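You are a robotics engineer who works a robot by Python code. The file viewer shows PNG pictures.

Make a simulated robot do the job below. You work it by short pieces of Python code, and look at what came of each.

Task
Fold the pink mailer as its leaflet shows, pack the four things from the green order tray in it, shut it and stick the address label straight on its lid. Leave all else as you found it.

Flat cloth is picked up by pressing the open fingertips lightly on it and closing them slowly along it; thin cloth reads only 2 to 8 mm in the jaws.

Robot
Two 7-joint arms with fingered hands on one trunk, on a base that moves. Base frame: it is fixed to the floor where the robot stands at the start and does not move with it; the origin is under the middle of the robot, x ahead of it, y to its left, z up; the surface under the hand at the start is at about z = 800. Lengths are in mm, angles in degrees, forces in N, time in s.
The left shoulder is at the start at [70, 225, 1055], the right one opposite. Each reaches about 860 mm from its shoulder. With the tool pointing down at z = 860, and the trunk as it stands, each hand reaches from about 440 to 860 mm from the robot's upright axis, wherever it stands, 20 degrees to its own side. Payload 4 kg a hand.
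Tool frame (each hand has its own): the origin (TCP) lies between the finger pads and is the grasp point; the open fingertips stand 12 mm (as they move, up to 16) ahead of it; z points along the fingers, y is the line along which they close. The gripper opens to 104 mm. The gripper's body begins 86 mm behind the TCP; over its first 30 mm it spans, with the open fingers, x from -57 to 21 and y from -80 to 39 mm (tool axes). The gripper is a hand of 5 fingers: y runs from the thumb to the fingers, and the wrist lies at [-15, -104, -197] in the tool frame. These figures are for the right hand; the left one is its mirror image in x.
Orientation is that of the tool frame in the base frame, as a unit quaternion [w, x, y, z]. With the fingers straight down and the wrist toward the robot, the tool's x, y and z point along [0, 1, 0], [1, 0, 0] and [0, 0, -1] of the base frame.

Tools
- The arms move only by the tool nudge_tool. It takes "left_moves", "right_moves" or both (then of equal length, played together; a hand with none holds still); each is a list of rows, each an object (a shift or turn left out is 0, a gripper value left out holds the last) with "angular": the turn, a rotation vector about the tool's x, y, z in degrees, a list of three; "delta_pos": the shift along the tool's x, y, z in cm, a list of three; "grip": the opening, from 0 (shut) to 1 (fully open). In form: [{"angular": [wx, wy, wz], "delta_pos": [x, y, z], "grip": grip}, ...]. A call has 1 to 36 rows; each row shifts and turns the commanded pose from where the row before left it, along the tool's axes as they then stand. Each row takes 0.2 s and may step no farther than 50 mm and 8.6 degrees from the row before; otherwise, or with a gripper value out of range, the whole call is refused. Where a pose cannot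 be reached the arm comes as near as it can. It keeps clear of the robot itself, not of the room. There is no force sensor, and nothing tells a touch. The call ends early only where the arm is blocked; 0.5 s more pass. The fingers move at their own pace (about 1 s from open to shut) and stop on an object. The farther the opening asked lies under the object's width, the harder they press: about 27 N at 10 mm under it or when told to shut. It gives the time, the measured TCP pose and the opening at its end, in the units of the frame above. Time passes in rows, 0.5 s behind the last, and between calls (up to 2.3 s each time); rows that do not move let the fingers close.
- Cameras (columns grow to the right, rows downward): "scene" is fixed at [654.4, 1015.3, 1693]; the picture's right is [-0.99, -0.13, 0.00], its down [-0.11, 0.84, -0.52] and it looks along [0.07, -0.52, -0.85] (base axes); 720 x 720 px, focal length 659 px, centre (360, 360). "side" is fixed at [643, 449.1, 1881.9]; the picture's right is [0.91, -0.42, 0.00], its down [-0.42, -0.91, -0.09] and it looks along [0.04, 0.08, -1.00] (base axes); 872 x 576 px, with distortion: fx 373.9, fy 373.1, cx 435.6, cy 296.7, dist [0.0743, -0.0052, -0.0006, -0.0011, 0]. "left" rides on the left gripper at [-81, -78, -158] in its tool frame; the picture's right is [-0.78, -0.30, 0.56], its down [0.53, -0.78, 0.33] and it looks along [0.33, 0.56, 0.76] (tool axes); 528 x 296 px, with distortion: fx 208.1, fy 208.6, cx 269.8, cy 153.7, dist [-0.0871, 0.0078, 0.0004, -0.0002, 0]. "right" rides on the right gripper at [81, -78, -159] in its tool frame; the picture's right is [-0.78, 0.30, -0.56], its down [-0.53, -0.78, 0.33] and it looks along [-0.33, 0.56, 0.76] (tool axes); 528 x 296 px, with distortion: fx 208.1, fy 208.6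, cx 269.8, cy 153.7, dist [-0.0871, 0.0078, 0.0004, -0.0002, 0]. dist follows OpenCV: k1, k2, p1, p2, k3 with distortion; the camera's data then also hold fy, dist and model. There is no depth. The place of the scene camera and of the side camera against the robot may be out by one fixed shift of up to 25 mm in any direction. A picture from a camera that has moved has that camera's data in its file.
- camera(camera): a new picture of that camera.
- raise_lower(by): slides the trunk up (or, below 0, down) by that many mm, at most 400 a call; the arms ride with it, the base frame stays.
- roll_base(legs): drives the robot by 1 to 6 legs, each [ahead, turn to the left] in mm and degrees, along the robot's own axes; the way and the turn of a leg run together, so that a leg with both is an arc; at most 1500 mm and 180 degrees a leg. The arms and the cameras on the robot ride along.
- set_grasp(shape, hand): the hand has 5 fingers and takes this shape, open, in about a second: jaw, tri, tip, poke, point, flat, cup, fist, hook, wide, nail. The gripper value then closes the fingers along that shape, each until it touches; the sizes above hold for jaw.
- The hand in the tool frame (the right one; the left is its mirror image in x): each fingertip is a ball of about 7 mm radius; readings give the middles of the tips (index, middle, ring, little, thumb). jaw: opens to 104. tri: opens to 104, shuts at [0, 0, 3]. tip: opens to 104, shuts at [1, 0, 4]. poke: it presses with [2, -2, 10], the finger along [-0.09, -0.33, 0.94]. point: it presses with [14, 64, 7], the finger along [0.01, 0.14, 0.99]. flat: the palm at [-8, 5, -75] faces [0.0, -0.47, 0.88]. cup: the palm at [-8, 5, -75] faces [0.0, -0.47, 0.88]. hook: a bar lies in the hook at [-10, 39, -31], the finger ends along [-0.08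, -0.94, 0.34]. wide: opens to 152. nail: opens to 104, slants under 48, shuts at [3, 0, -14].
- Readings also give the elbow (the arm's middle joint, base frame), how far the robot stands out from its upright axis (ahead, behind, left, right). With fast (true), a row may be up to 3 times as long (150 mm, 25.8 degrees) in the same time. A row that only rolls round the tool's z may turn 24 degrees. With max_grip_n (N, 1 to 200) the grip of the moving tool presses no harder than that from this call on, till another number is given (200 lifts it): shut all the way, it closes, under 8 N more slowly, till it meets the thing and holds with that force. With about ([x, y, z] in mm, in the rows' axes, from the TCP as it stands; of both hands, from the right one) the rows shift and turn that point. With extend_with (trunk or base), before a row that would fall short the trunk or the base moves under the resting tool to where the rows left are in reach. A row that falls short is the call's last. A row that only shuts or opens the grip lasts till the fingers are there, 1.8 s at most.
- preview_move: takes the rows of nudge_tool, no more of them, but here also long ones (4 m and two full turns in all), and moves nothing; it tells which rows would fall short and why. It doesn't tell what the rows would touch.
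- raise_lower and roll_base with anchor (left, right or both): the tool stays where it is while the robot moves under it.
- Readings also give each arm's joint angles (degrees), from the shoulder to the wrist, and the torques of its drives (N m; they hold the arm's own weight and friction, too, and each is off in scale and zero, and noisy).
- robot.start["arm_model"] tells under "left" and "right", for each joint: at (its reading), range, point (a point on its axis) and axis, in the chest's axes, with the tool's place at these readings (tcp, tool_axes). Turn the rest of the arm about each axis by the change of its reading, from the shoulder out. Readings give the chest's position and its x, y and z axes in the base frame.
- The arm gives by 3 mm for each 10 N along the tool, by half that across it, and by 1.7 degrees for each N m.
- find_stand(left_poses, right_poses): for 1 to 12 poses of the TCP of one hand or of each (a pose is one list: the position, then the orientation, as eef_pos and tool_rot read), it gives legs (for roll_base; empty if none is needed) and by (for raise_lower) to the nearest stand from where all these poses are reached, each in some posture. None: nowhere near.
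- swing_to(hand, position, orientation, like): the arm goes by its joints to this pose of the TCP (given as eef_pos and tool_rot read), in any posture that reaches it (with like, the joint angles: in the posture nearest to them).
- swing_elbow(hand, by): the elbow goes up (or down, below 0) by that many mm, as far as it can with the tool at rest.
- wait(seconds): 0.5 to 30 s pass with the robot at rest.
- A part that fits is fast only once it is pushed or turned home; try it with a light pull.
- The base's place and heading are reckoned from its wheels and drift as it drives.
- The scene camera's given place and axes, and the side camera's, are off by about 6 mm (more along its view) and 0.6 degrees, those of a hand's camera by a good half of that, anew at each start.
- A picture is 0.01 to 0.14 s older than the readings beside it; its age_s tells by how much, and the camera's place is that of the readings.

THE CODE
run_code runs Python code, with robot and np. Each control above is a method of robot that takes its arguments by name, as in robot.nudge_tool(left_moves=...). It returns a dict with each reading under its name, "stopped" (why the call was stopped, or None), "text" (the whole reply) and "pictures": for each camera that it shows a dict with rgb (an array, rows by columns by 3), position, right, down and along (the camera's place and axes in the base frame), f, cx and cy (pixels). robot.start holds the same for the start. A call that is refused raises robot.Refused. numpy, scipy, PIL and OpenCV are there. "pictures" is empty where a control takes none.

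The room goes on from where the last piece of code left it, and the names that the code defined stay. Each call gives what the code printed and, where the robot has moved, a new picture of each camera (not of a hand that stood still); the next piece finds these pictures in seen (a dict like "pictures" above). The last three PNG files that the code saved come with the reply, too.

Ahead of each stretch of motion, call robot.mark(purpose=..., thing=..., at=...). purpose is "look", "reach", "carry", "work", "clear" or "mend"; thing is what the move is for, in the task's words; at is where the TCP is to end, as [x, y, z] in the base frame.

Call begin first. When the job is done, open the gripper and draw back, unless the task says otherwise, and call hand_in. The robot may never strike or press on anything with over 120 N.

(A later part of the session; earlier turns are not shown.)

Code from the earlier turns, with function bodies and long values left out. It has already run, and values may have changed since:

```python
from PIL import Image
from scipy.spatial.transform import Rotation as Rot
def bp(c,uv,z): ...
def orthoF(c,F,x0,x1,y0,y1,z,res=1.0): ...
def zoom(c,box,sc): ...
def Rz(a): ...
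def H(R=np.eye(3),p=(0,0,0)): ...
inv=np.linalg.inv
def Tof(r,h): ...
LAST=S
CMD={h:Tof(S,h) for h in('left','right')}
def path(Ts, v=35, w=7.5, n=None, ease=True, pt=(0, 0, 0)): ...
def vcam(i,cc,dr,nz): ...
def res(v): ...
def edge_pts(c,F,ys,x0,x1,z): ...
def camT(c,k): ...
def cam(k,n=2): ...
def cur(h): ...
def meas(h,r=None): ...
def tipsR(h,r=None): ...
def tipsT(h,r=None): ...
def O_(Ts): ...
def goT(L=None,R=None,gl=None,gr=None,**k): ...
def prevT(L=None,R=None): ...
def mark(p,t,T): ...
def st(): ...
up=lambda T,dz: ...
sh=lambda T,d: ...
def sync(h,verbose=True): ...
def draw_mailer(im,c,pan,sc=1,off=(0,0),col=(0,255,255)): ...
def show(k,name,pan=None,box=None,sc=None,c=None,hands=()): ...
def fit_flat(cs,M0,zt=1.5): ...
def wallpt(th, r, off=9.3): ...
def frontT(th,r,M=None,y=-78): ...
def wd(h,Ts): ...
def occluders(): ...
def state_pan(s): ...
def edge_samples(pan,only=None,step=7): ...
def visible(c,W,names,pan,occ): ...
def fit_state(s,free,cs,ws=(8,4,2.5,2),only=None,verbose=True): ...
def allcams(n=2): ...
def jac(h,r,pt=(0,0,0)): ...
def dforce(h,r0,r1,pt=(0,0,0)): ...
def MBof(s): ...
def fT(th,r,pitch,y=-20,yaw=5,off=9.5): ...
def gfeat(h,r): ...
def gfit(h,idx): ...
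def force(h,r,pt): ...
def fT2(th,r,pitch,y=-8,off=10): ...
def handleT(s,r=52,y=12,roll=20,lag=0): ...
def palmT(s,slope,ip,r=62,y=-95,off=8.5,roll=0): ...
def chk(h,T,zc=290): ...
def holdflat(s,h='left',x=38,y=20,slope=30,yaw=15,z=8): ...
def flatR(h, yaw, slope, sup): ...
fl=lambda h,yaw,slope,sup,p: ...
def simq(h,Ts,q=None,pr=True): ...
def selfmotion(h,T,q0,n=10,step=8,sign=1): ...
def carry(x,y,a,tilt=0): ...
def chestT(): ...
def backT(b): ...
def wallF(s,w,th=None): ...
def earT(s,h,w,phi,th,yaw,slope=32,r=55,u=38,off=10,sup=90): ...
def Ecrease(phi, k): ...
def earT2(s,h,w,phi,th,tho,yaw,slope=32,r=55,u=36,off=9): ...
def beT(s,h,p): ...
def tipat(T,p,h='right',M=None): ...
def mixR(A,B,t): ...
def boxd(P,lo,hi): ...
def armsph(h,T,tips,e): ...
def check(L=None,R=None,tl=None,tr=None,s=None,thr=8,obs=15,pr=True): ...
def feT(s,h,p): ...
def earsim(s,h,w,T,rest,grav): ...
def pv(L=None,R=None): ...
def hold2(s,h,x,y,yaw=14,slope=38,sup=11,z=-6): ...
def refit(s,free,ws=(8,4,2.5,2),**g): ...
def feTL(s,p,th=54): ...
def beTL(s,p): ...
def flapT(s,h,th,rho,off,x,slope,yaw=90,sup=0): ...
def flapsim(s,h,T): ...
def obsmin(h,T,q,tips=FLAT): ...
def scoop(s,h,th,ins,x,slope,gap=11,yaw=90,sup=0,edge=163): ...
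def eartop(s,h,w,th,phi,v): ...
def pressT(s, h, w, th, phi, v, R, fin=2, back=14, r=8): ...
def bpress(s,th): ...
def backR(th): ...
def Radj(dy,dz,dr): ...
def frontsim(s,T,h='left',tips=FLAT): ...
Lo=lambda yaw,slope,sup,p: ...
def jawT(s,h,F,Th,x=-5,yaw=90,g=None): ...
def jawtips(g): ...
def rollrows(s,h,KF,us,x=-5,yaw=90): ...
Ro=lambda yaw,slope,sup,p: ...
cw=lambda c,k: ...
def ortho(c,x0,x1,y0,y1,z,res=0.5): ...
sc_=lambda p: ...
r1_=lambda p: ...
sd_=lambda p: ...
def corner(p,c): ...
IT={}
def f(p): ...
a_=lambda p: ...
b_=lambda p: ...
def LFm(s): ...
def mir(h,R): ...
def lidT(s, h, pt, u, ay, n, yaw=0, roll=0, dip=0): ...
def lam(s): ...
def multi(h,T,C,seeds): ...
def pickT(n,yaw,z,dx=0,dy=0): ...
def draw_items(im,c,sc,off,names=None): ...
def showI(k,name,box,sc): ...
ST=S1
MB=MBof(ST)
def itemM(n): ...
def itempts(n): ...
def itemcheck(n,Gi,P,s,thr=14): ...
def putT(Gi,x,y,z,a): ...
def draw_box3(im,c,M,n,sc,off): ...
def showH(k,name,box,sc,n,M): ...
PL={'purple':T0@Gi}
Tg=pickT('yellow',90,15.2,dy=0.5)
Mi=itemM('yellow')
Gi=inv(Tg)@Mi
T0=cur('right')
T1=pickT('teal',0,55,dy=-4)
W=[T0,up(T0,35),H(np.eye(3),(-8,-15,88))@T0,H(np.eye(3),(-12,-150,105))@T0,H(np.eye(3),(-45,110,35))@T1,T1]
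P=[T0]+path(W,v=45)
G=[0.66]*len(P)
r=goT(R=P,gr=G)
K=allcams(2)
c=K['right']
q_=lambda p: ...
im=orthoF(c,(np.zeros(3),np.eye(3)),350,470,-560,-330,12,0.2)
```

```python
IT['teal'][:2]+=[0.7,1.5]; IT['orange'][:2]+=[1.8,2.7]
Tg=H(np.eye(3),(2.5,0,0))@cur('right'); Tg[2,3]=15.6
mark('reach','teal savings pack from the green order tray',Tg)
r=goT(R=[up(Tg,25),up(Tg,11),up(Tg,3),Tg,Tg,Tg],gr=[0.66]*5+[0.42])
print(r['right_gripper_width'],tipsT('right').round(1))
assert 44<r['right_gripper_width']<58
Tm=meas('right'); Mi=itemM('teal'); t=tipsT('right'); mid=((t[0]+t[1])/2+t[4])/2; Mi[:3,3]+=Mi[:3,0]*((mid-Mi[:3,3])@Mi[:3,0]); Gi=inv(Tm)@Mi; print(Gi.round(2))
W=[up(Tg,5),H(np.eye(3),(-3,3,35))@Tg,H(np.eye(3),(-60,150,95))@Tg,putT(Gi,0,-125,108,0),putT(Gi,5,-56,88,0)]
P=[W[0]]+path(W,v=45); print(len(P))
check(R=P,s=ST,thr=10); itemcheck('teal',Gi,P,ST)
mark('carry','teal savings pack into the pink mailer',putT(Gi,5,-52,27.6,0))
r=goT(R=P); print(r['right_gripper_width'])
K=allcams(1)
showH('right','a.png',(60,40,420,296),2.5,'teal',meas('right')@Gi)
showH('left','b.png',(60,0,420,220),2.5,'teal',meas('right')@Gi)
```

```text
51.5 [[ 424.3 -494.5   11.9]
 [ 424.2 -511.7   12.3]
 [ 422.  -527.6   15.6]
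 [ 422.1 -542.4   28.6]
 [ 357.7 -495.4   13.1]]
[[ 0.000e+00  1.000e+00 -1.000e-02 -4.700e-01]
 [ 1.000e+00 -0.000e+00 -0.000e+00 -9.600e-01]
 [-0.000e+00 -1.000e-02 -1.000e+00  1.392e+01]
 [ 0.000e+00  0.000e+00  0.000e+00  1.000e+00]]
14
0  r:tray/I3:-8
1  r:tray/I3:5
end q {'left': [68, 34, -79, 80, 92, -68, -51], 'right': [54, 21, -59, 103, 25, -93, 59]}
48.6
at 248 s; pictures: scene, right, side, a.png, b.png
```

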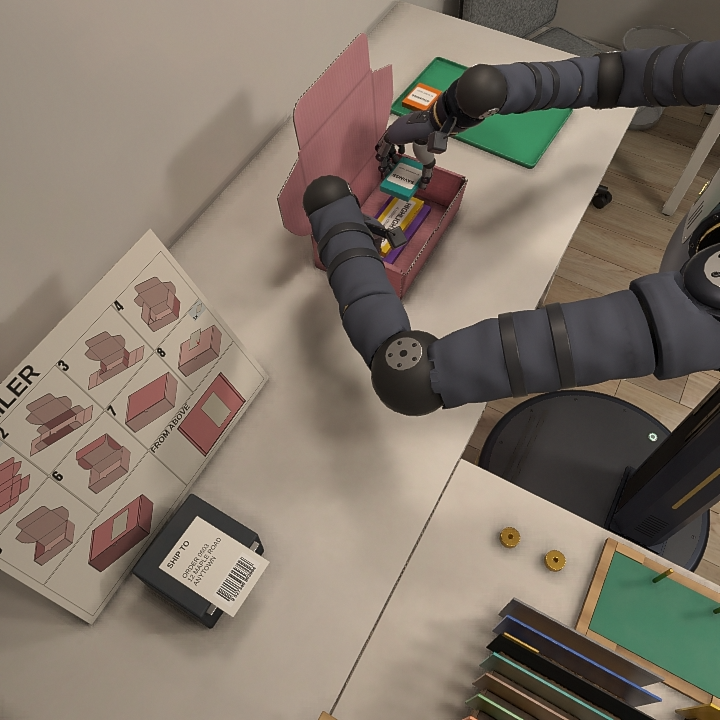

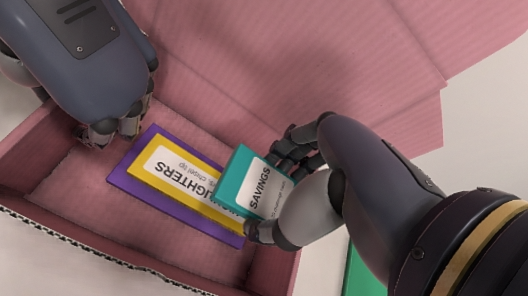

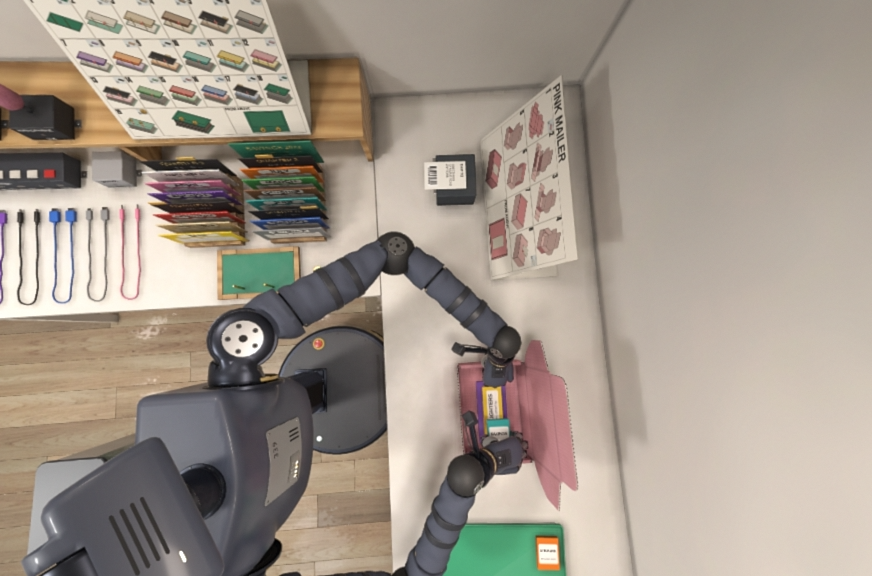

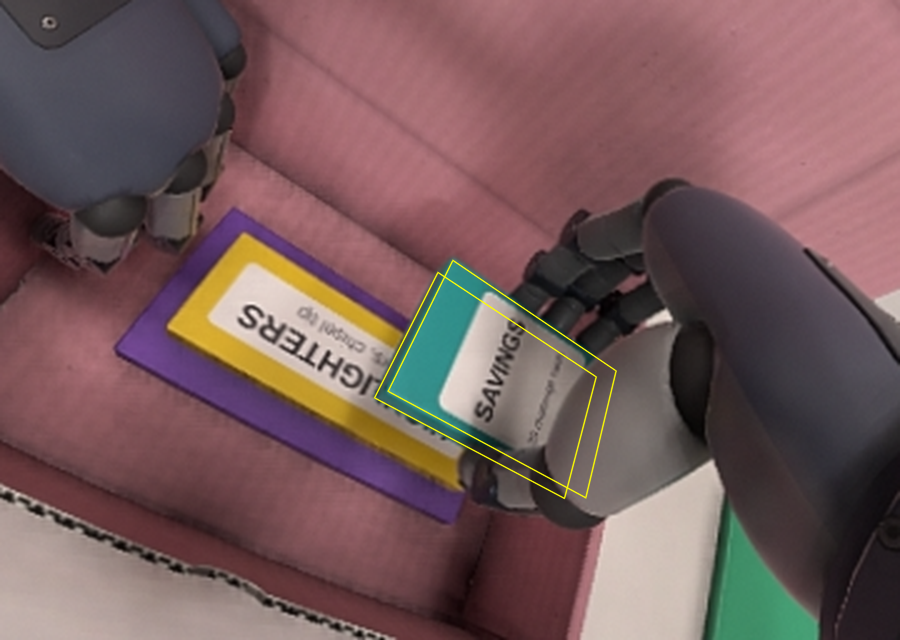

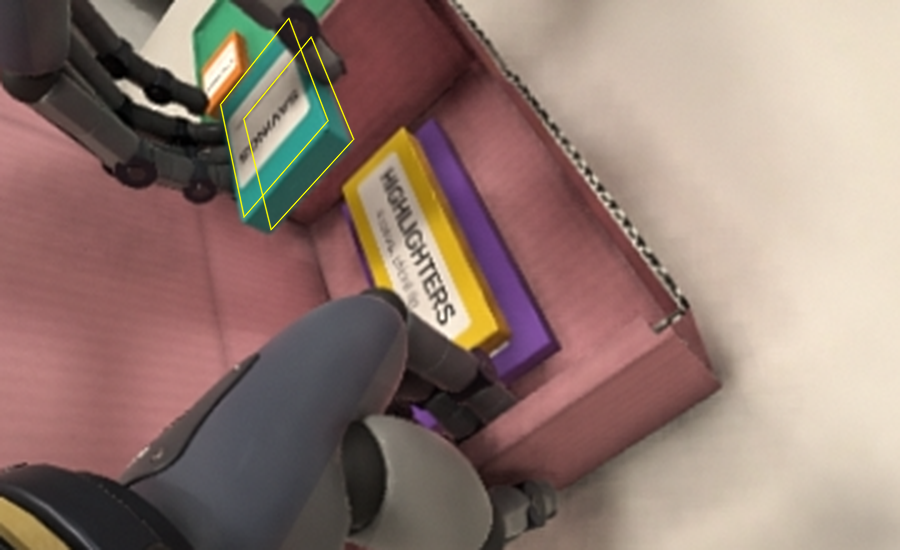

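```python
W=[cur('right'),putT(Gi,6,-57,55,0),putT(Gi,6,-57,35,0),putT(Gi,6,-57,28.2,0)]
P=path(W,v=22); P+=[P[-1]]; print(len(P)); itemcheck('teal',Gi,P,ST,thr=8); check(R=P,s=ST,thr=6)
r=goT(R=P); print(r['right_gripper_width'])
T0=cur('right'); PL['teal']=T0@Gi
T1=pickT('orange',0,48,dy=-5)
W=[T0,up(T0,30),H(np.eye(3),(-8,-12,72))@T0,H(np.eye(3),(-10,-130,88))@T0,H(np.eye(3),(-45,70,35))@T1,T1]
P=[T0]+path(W,v=45); G=[0.66]*len(P); print(len(P))
check(R=P,tr=[jawtips(g) for g in G],s=ST,thr=6)
mark('clear','teal savings pack',up(T0,75))
r=goT(R=P,gr=G)
K=allcams(2)
showI('right','a.png',(60,40,420,296),3)
showH('left','b.png',(60,0,420,220),3,'teal',PL['teal'])
print(tipsT('right').round(1),(meas('right')[:3,3]-cur('right')[:3,3]).round(1))
```

```text
5
end q {'left': [68, 34, -79, 80, 92, -68, -51], 'right': [49, 22, -62, 99, 21, -85, 60]}
48.8
12
11  r:tray/M3:11
end q {'left': [68, 34, -79, 80, 92, -68, -50], 'right': [51, 44, -47, 72, 48, -58, 21]}
[[ 446.4 -394.7   42.1]
 [ 444.7 -411.3   41.9]
 [ 445.2 -429.    45.6]
 [ 445.4 -444.1   58.4]
 [ 363.4 -396.4   43.8]] [ 1.5  2.5 -1.8]
at 253 s; pictures: scene, right, side, a.png, b.png
```

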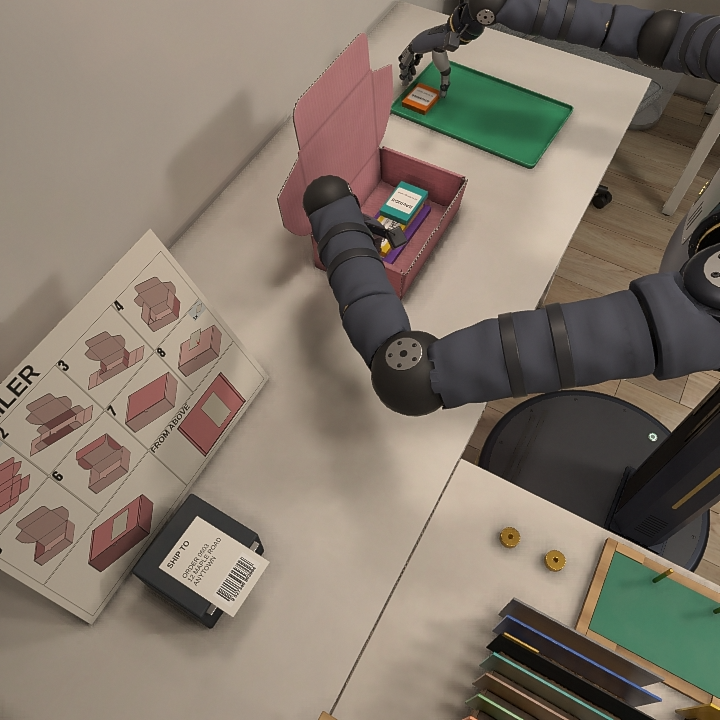

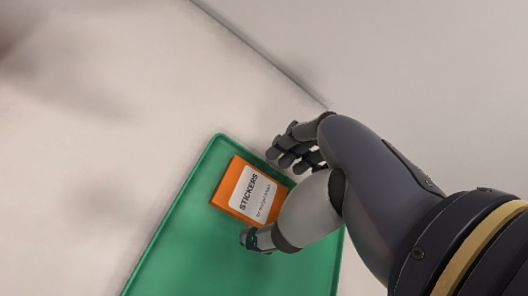

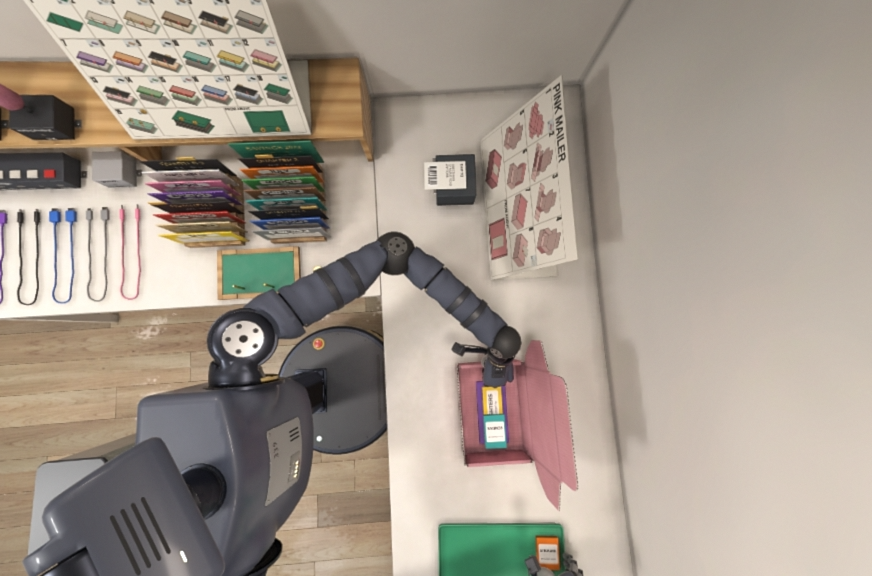

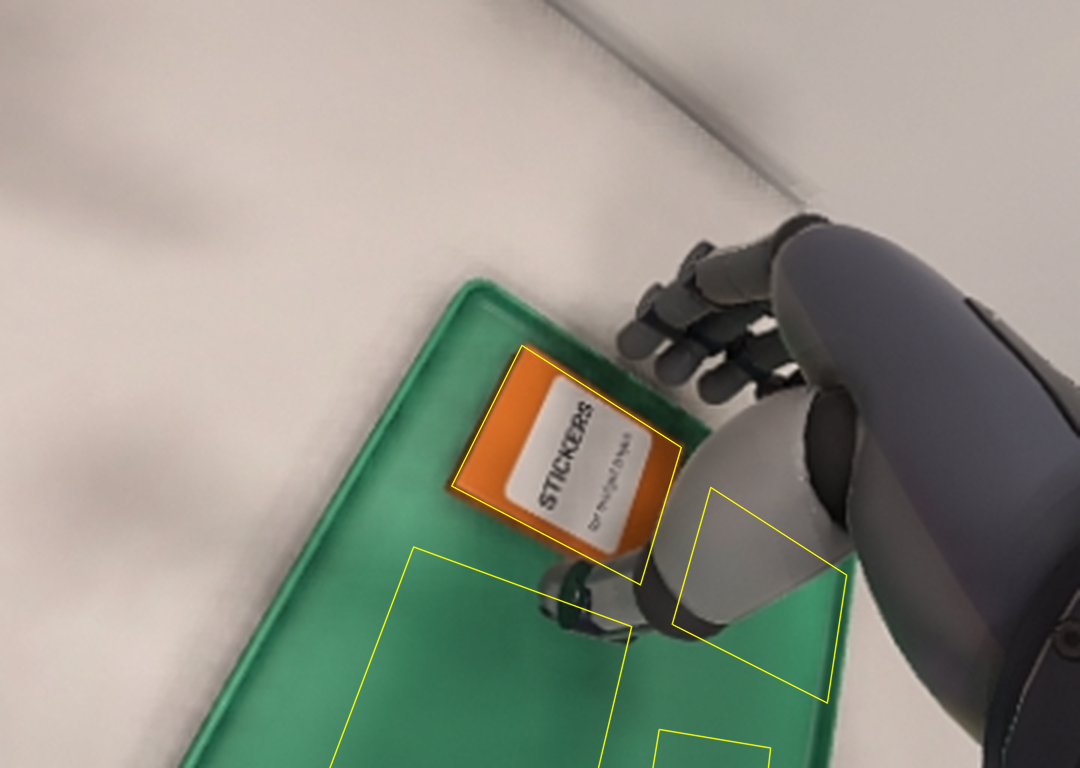

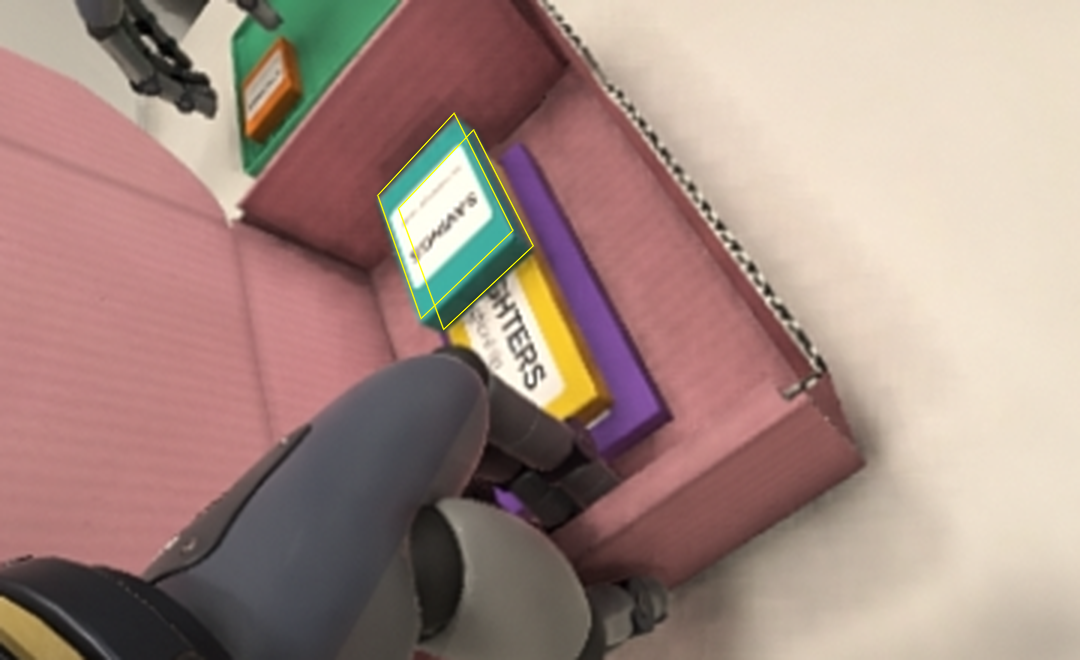

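```python
c0=cur('right'); P=[H(np.eye(3),d)@c0 for d in [(-1.5,-3,-10),(-2.7,-5,-19),(-5,-5,-24.5),(-8,-5,-28.8),(-10,-5,-32.2),(-10,-5,-32.2)]]
Tg=P[-1]
mark('reach','orange stickers from the green order tray',Tg)
r=goT(R=P+[Tg],gr=[0.66]*6+[0.42])
print(r['right_gripper_width'],tipsT('right').round(1))
Tm=meas('right'); Mi=itemM('orange'); t=tipsT('right'); mid=((t[0]+t[1])/2+t[4])/2; Mi[:3,3]+=Mi[:3,0]*((mid-Mi[:3,3])@Mi[:3,0]); Gi=inv(Tm)@Mi; print(Gi.round(2))
K=allcams(1); showH('right','a.png',(120,80,380,296),3.5,'orange',meas('right')@Gi)
W=[up(Tg,5),H(np.eye(3),(-3,3,35))@Tg,H(np.eye(3),(-70,130,95))@Tg,putT(Gi,0,-90,108,0),putT(Gi,5,10,92,0)]
P=[W[0]]+path(W,v=45); print(len(P))
P2=path([P[-1],putT(Gi,6,22,62,0),putT(Gi,6,28,45,0),putT(Gi,6,28,28.2,0)],v=18)
check(R=P+P2,s=ST,thr=10); itemcheck('orange',Gi,P+P2,ST)
```

```text
55.4 [[ 424.2 -400.    10.9]
 [ 423.7 -417.    10.4]
 [ 422.  -434.1   15.3]
 [ 423.4 -449.2   26.5]
 [ 354.9 -402.5   12.2]]
[[ 0.    1.   -0.    3.69]
 [ 1.   -0.   -0.   -3.43]
 [-0.   -0.   -1.   11.54]
 [ 0.    0.    0.    1.  ]]
13
0  r:tray/I3:-8
1  r:tray/M3:5
15  LR cam/cam:24
16  LR cam/cam:20
17  LR cam/cam:20
end q {'left': [68, 34, -79, 80, 92, -68, -50], 'right': [51, 10, -66, 90, 18, -87, 64]}
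item 12  L/M1:15
item 13  L/M1:13
item 14  L/M1:8
item 15  L/M1:3
item 16  L/M1:7
item 17  L/M2:12
at 255 s; pictures: scene, right, side, a.png
```

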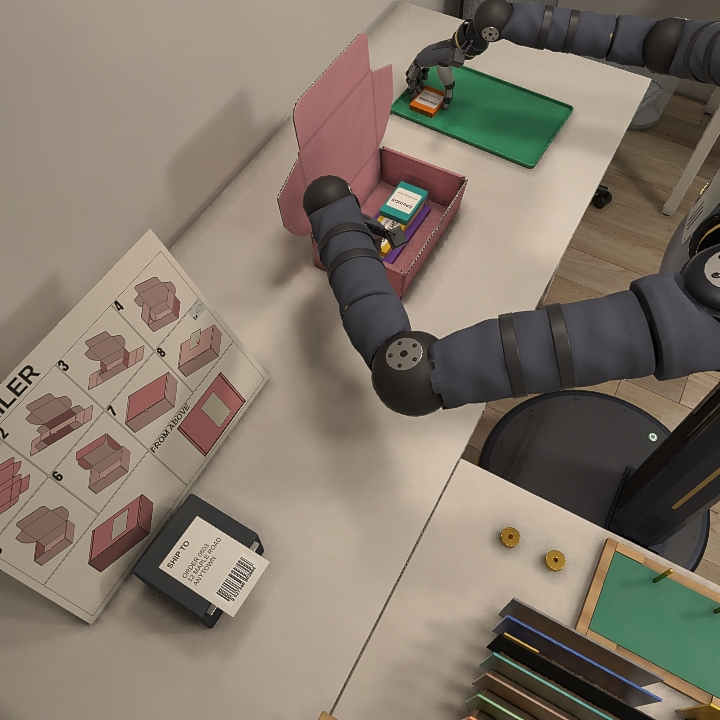

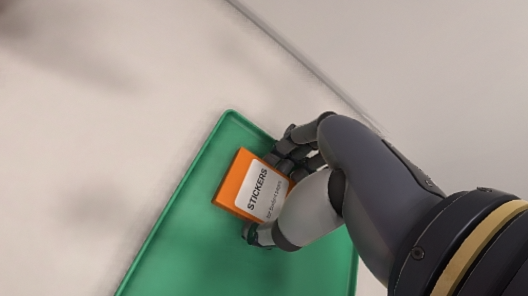

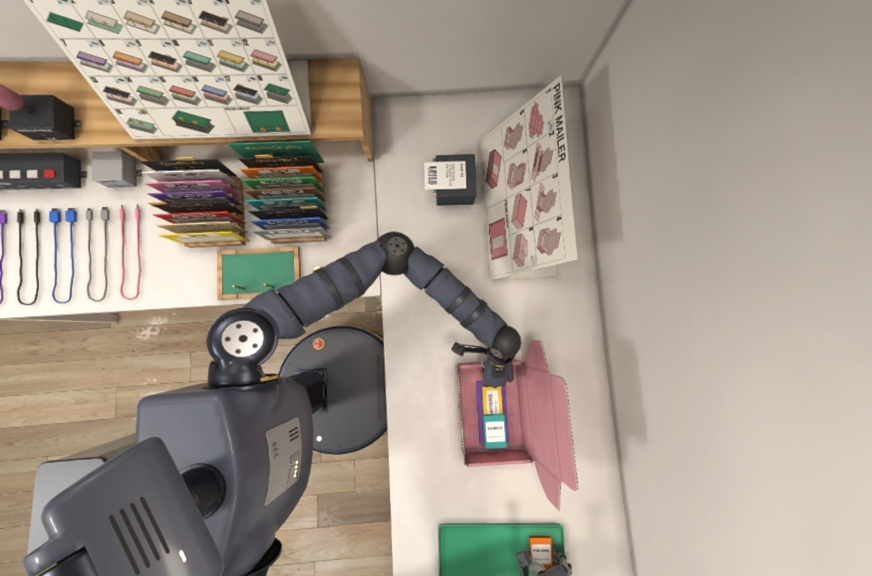

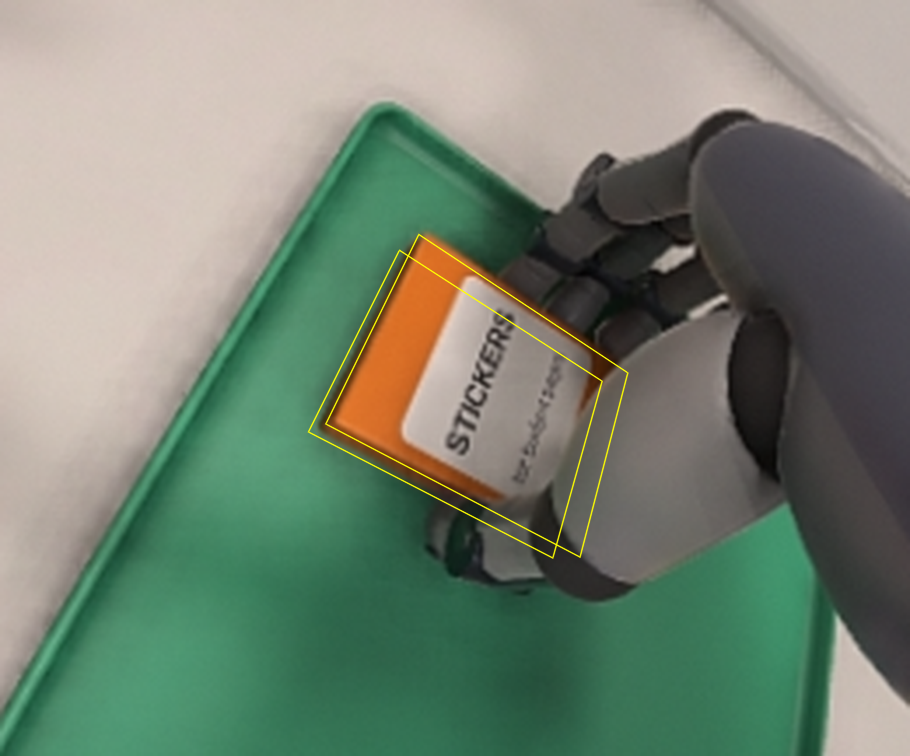

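```python
W=[up(Tg,5),H(np.eye(3),(-3,3,35))@Tg,H(np.eye(3),(-70,130,95))@Tg,putT(Gi,0,-90,108,0),putT(Gi,5,6,88,0)]
P=[W[0]]+path(W,v=45)
mark('carry','orange stickers into the pink mailer',putT(Gi,6,26,28.2,0))
r=goT(R=P); print(r['right_gripper_width'])
K=allcams(1)
showH('right','a.png',(60,40,420,296),2.5,'orange',meas('right')@Gi)
showH('left','b.png',(60,0,420,220),2.5,'orange',meas('right')@Gi)
print((meas('right')[:3,3]-cur('right')[:3,3]).round(1))
c=K['right']; im=orthoF(c,(MB[:3,3],MB[:3,:3]),-90,90,-125,125,40.5,0.3); Image.fromarray(im).save('c.png')
```

```text
47.5
[ 1.6  3.9 -2.5]
at 258 s; pictures: scene, right, side, a.png, b.png, c.png
```

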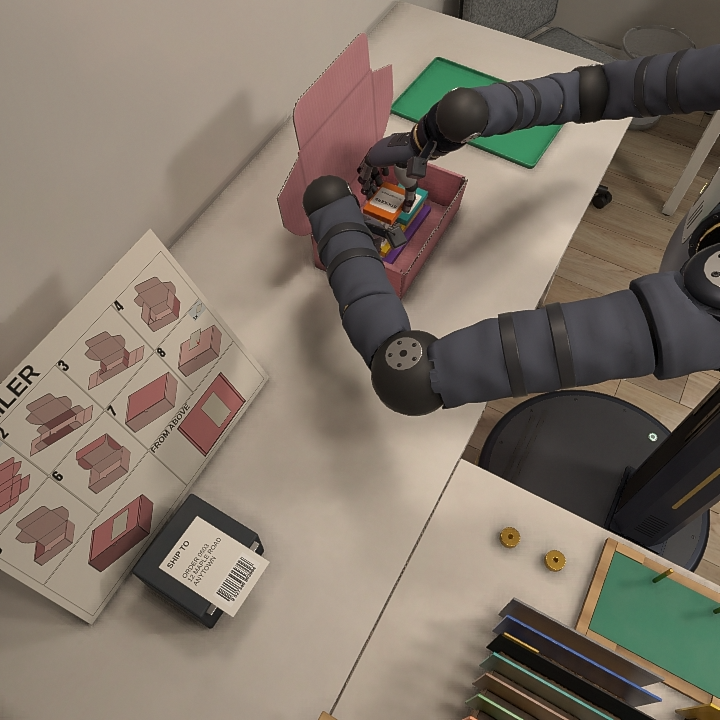

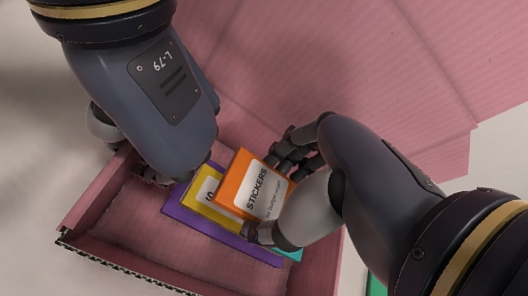

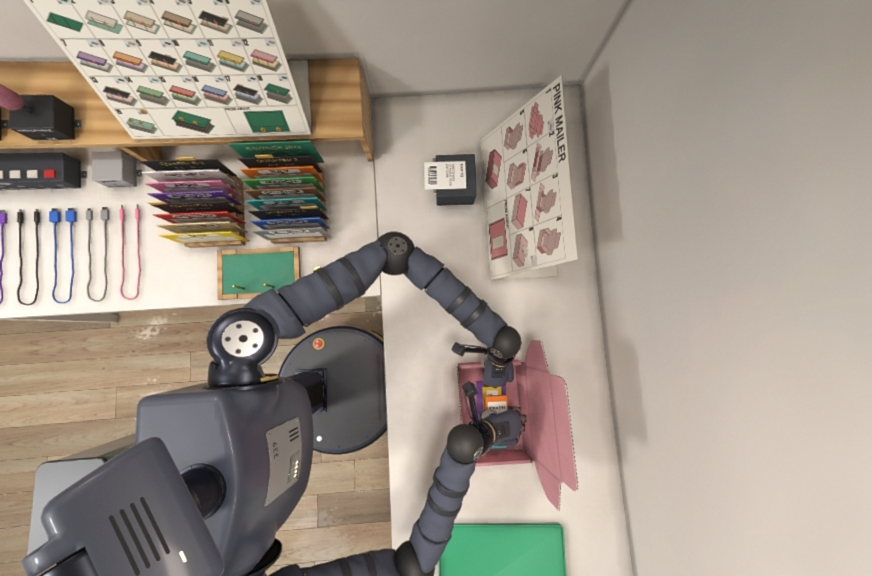

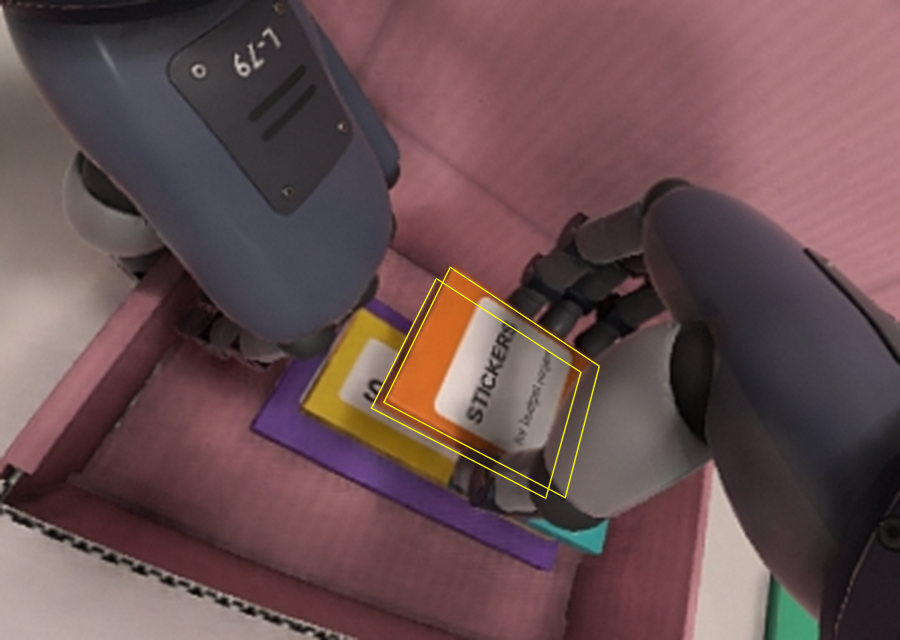

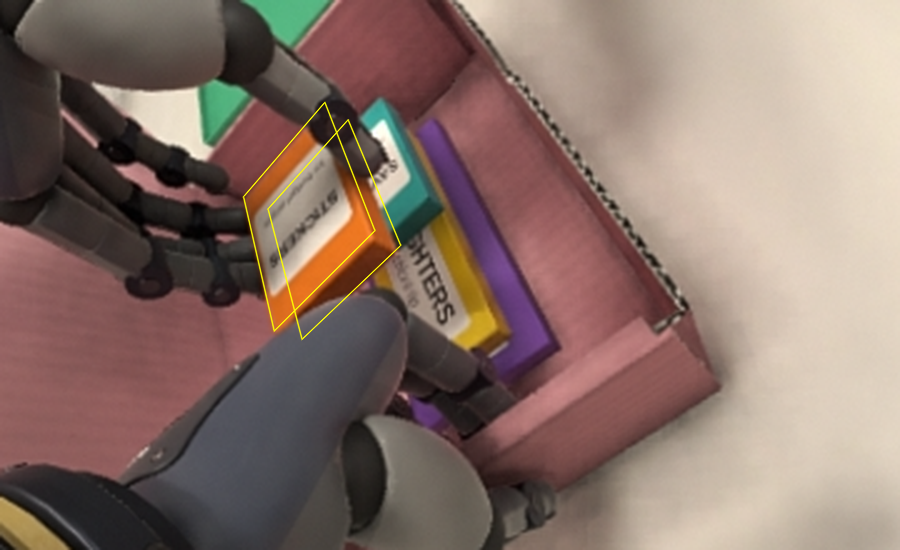

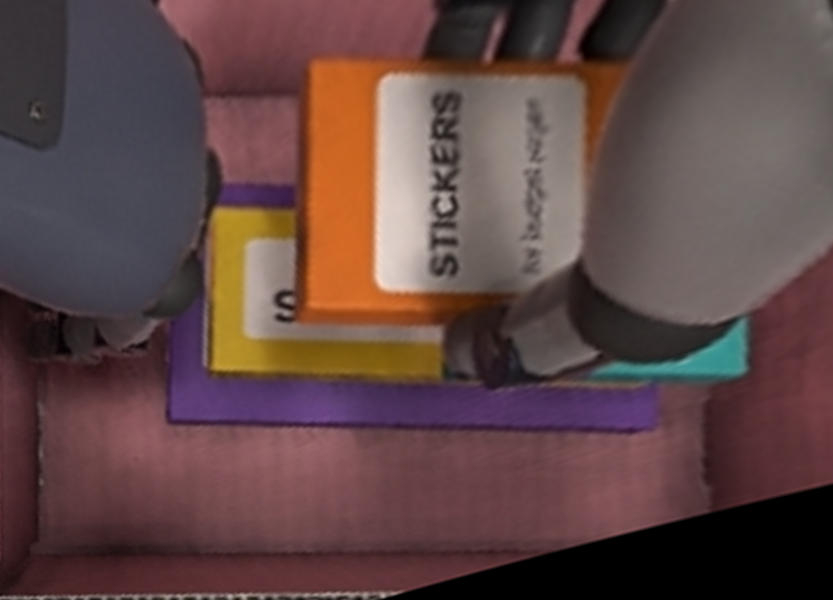

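```python
print(np.degrees(Rot.from_matrix(cur('right')[:3,:3].T@meas('right')[:3,:3]).as_rotvec()).round(2))
CMD['right']=Tof(LAST,'right')
W=[cur('right'),putT(Gi,5,19,62,0),putT(Gi,5,26,44,0),putT(Gi,5,27.5,35,0),putT(Gi,5,27.5,28.0,0)]
P=path(W,v=17); P+=[P[-1]]; print(len(P)); itemcheck('orange',Gi,P,ST,thr=4); check(R=P,s=ST,thr=6)
r=goT(R=P+[P[-1]],gr=[0.42]*len(P)+[0.66]); print(r['right_gripper_width'])
PL['orange']=meas('right')@Gi
K=allcams(1)
showH('right','a.png',(60,40,420,296),2.5,'orange',PL['orange'])
showH('left','b.png',(60,0,420,220),2.5,'orange',PL['orange'])
print((meas('right')[:3,3]-cur('right')[:3,3]).round(1))
```

```text
[0.41 0.01 0.27]
6
item 1  L/M1:10
item 2  L/M1:5
item 3  L/M1:7
2  LR cam/cam:25
3  LR cam/cam:20
4  LR palm/palm:20
5  LR palm/palm:20
end q {'left': [68, 34, -78, 80, 92, -68, -51], 'right': [51, 10, -66, 90, 17, -87, 64]}
70.2
[-2.1 -1.5 -0.4]
at 261 s; pictures: scene, right, side, a.png, b.png
```

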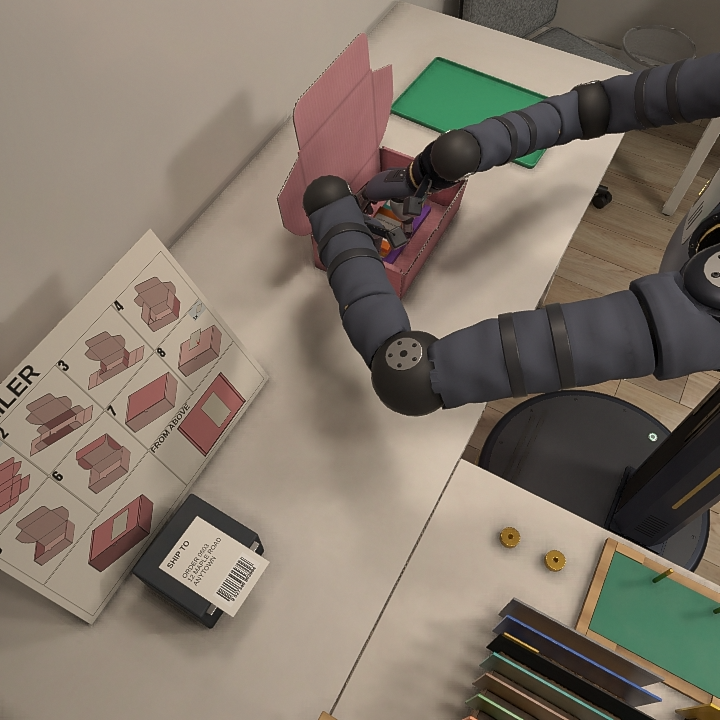

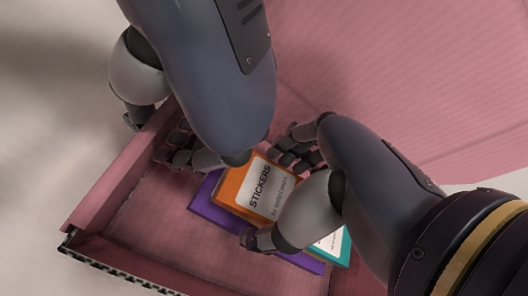

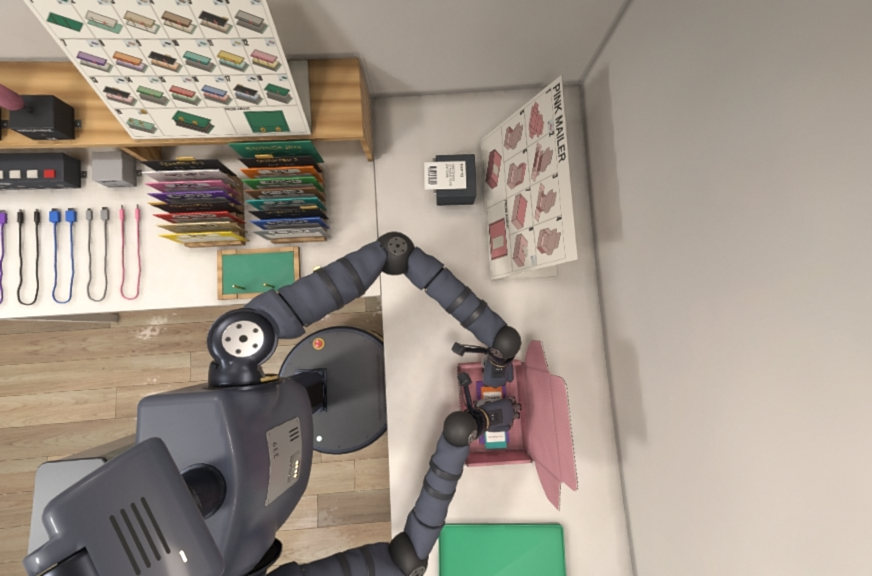

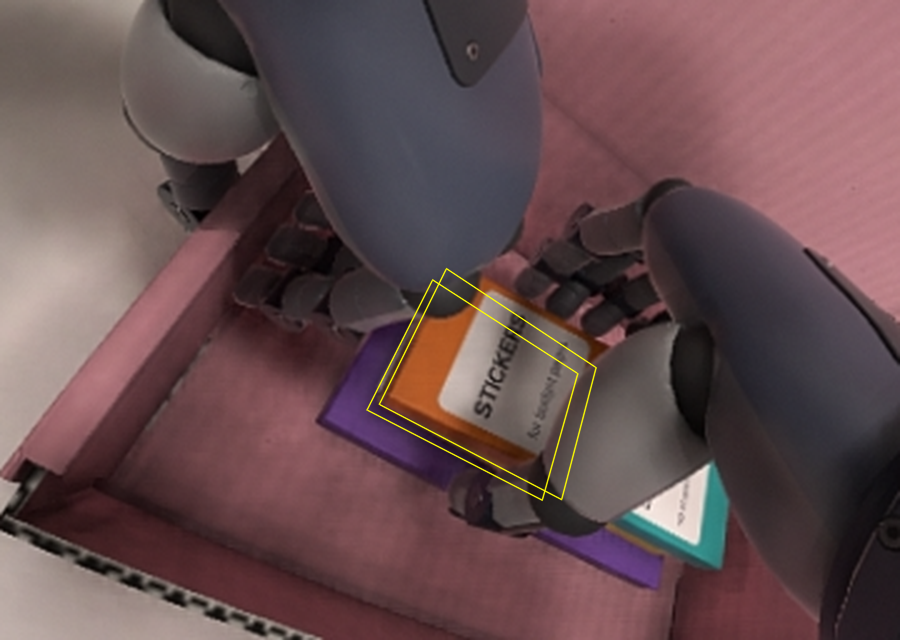

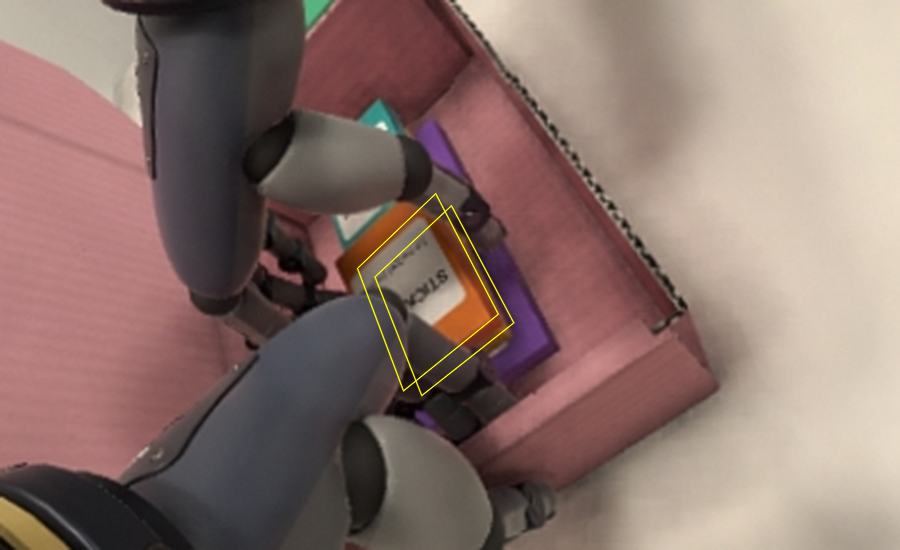

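```python
K=allcams(3)
ims=[orthoF(K[k],(MB[:3,3],MB[:3,:3]),-60,70,-110,90,40,0.25) for k in ('left','right')]
Image.fromarray(np.vstack(ims)).save('a.png')
show('left','b.png',None,(170,30,290,160),8,K['left'])
show('right','c.png',None,(180,130,360,285),6,K['right'])
```

```text
at 261 s; pictures: a.png, b.png, c.png
```

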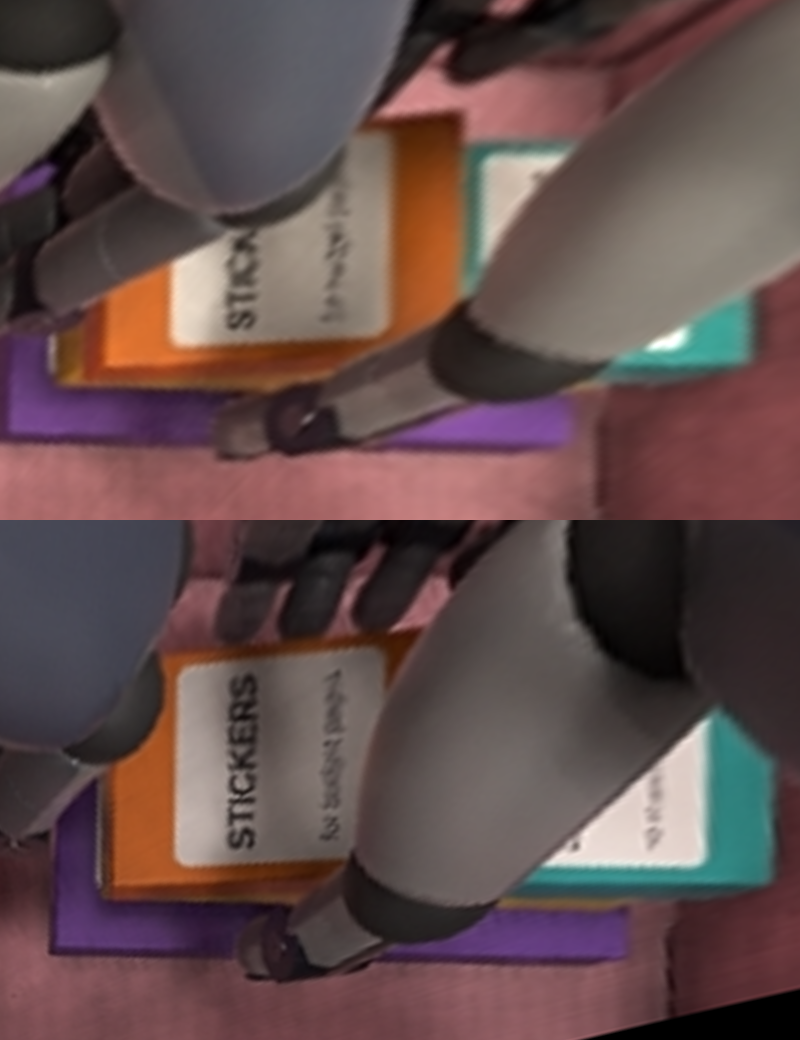

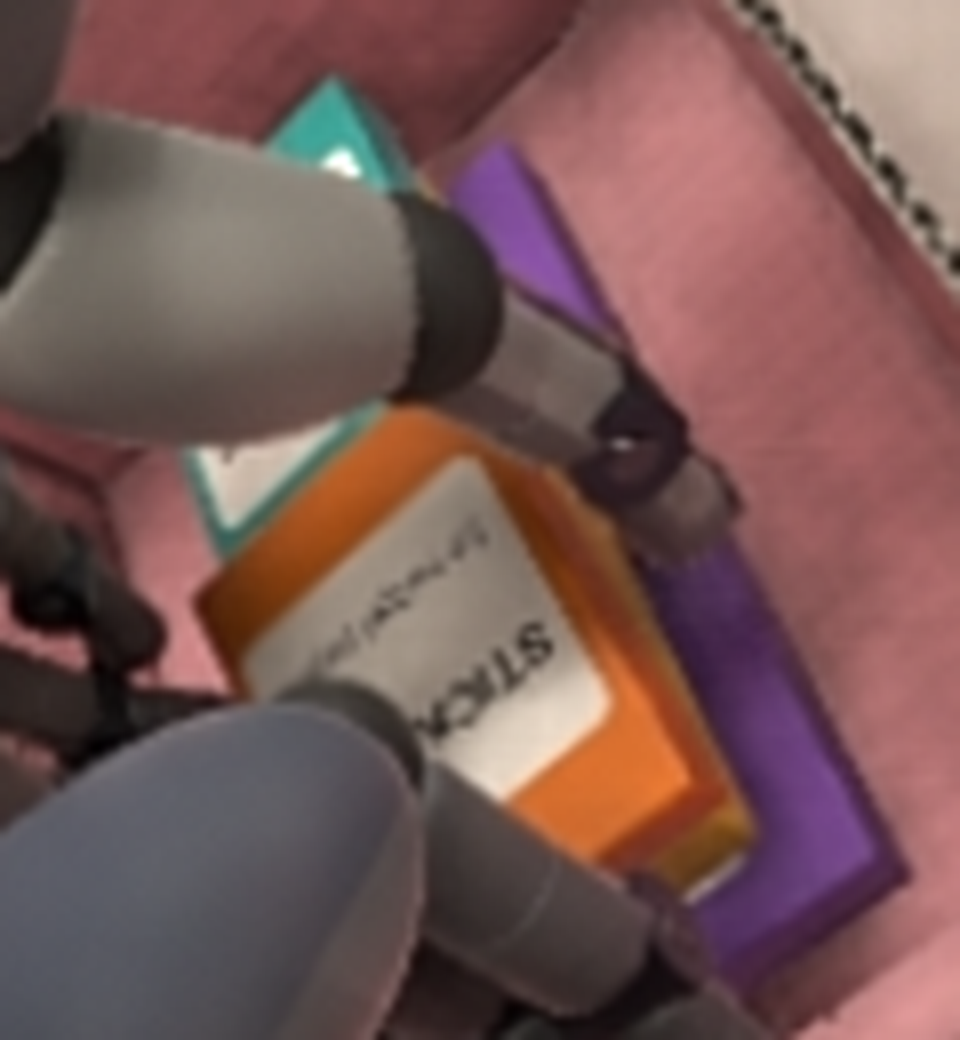

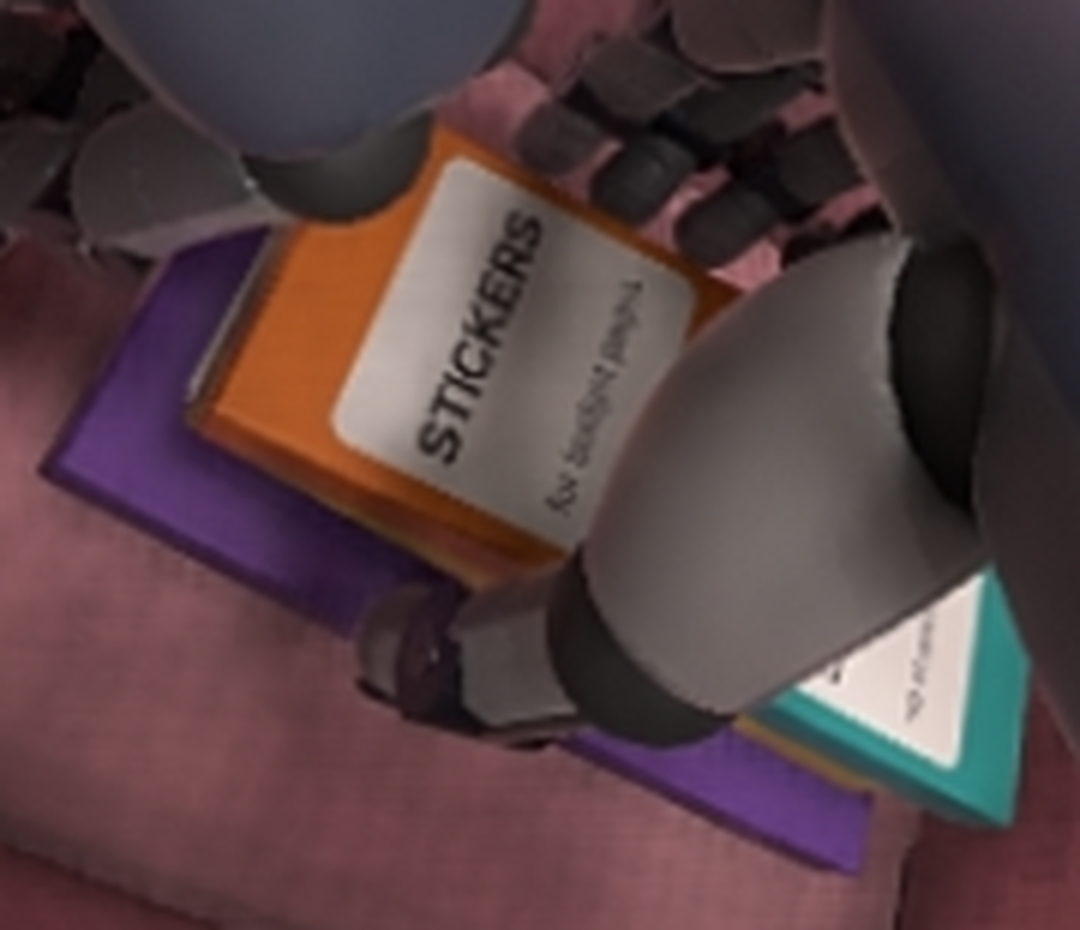

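```python
c0=cur('right'); c1=H(np.eye(3),(0,3,0.5))@c0; c2=H(np.eye(3),(0,6,0.5))@c0
mark('mend','orange stickers',c2)
r=goT(R=[c0,c1,c2,c2,c2],gr=[0.46,0.46,0.46,0.46,0.66])
K=allcams(2)
ims=[orthoF(K[k],(MB[:3,3],MB[:3,:3]),-60,70,-110,90,40,0.25) for k in ('left','right')]
Image.fromarray(np.vstack(ims)).save('a.png')
show('left','b.png',None,(170,30,290,160),6,K['left'])
```

```text
at 264 s; pictures: scene, right, side, a.png, b.png
```

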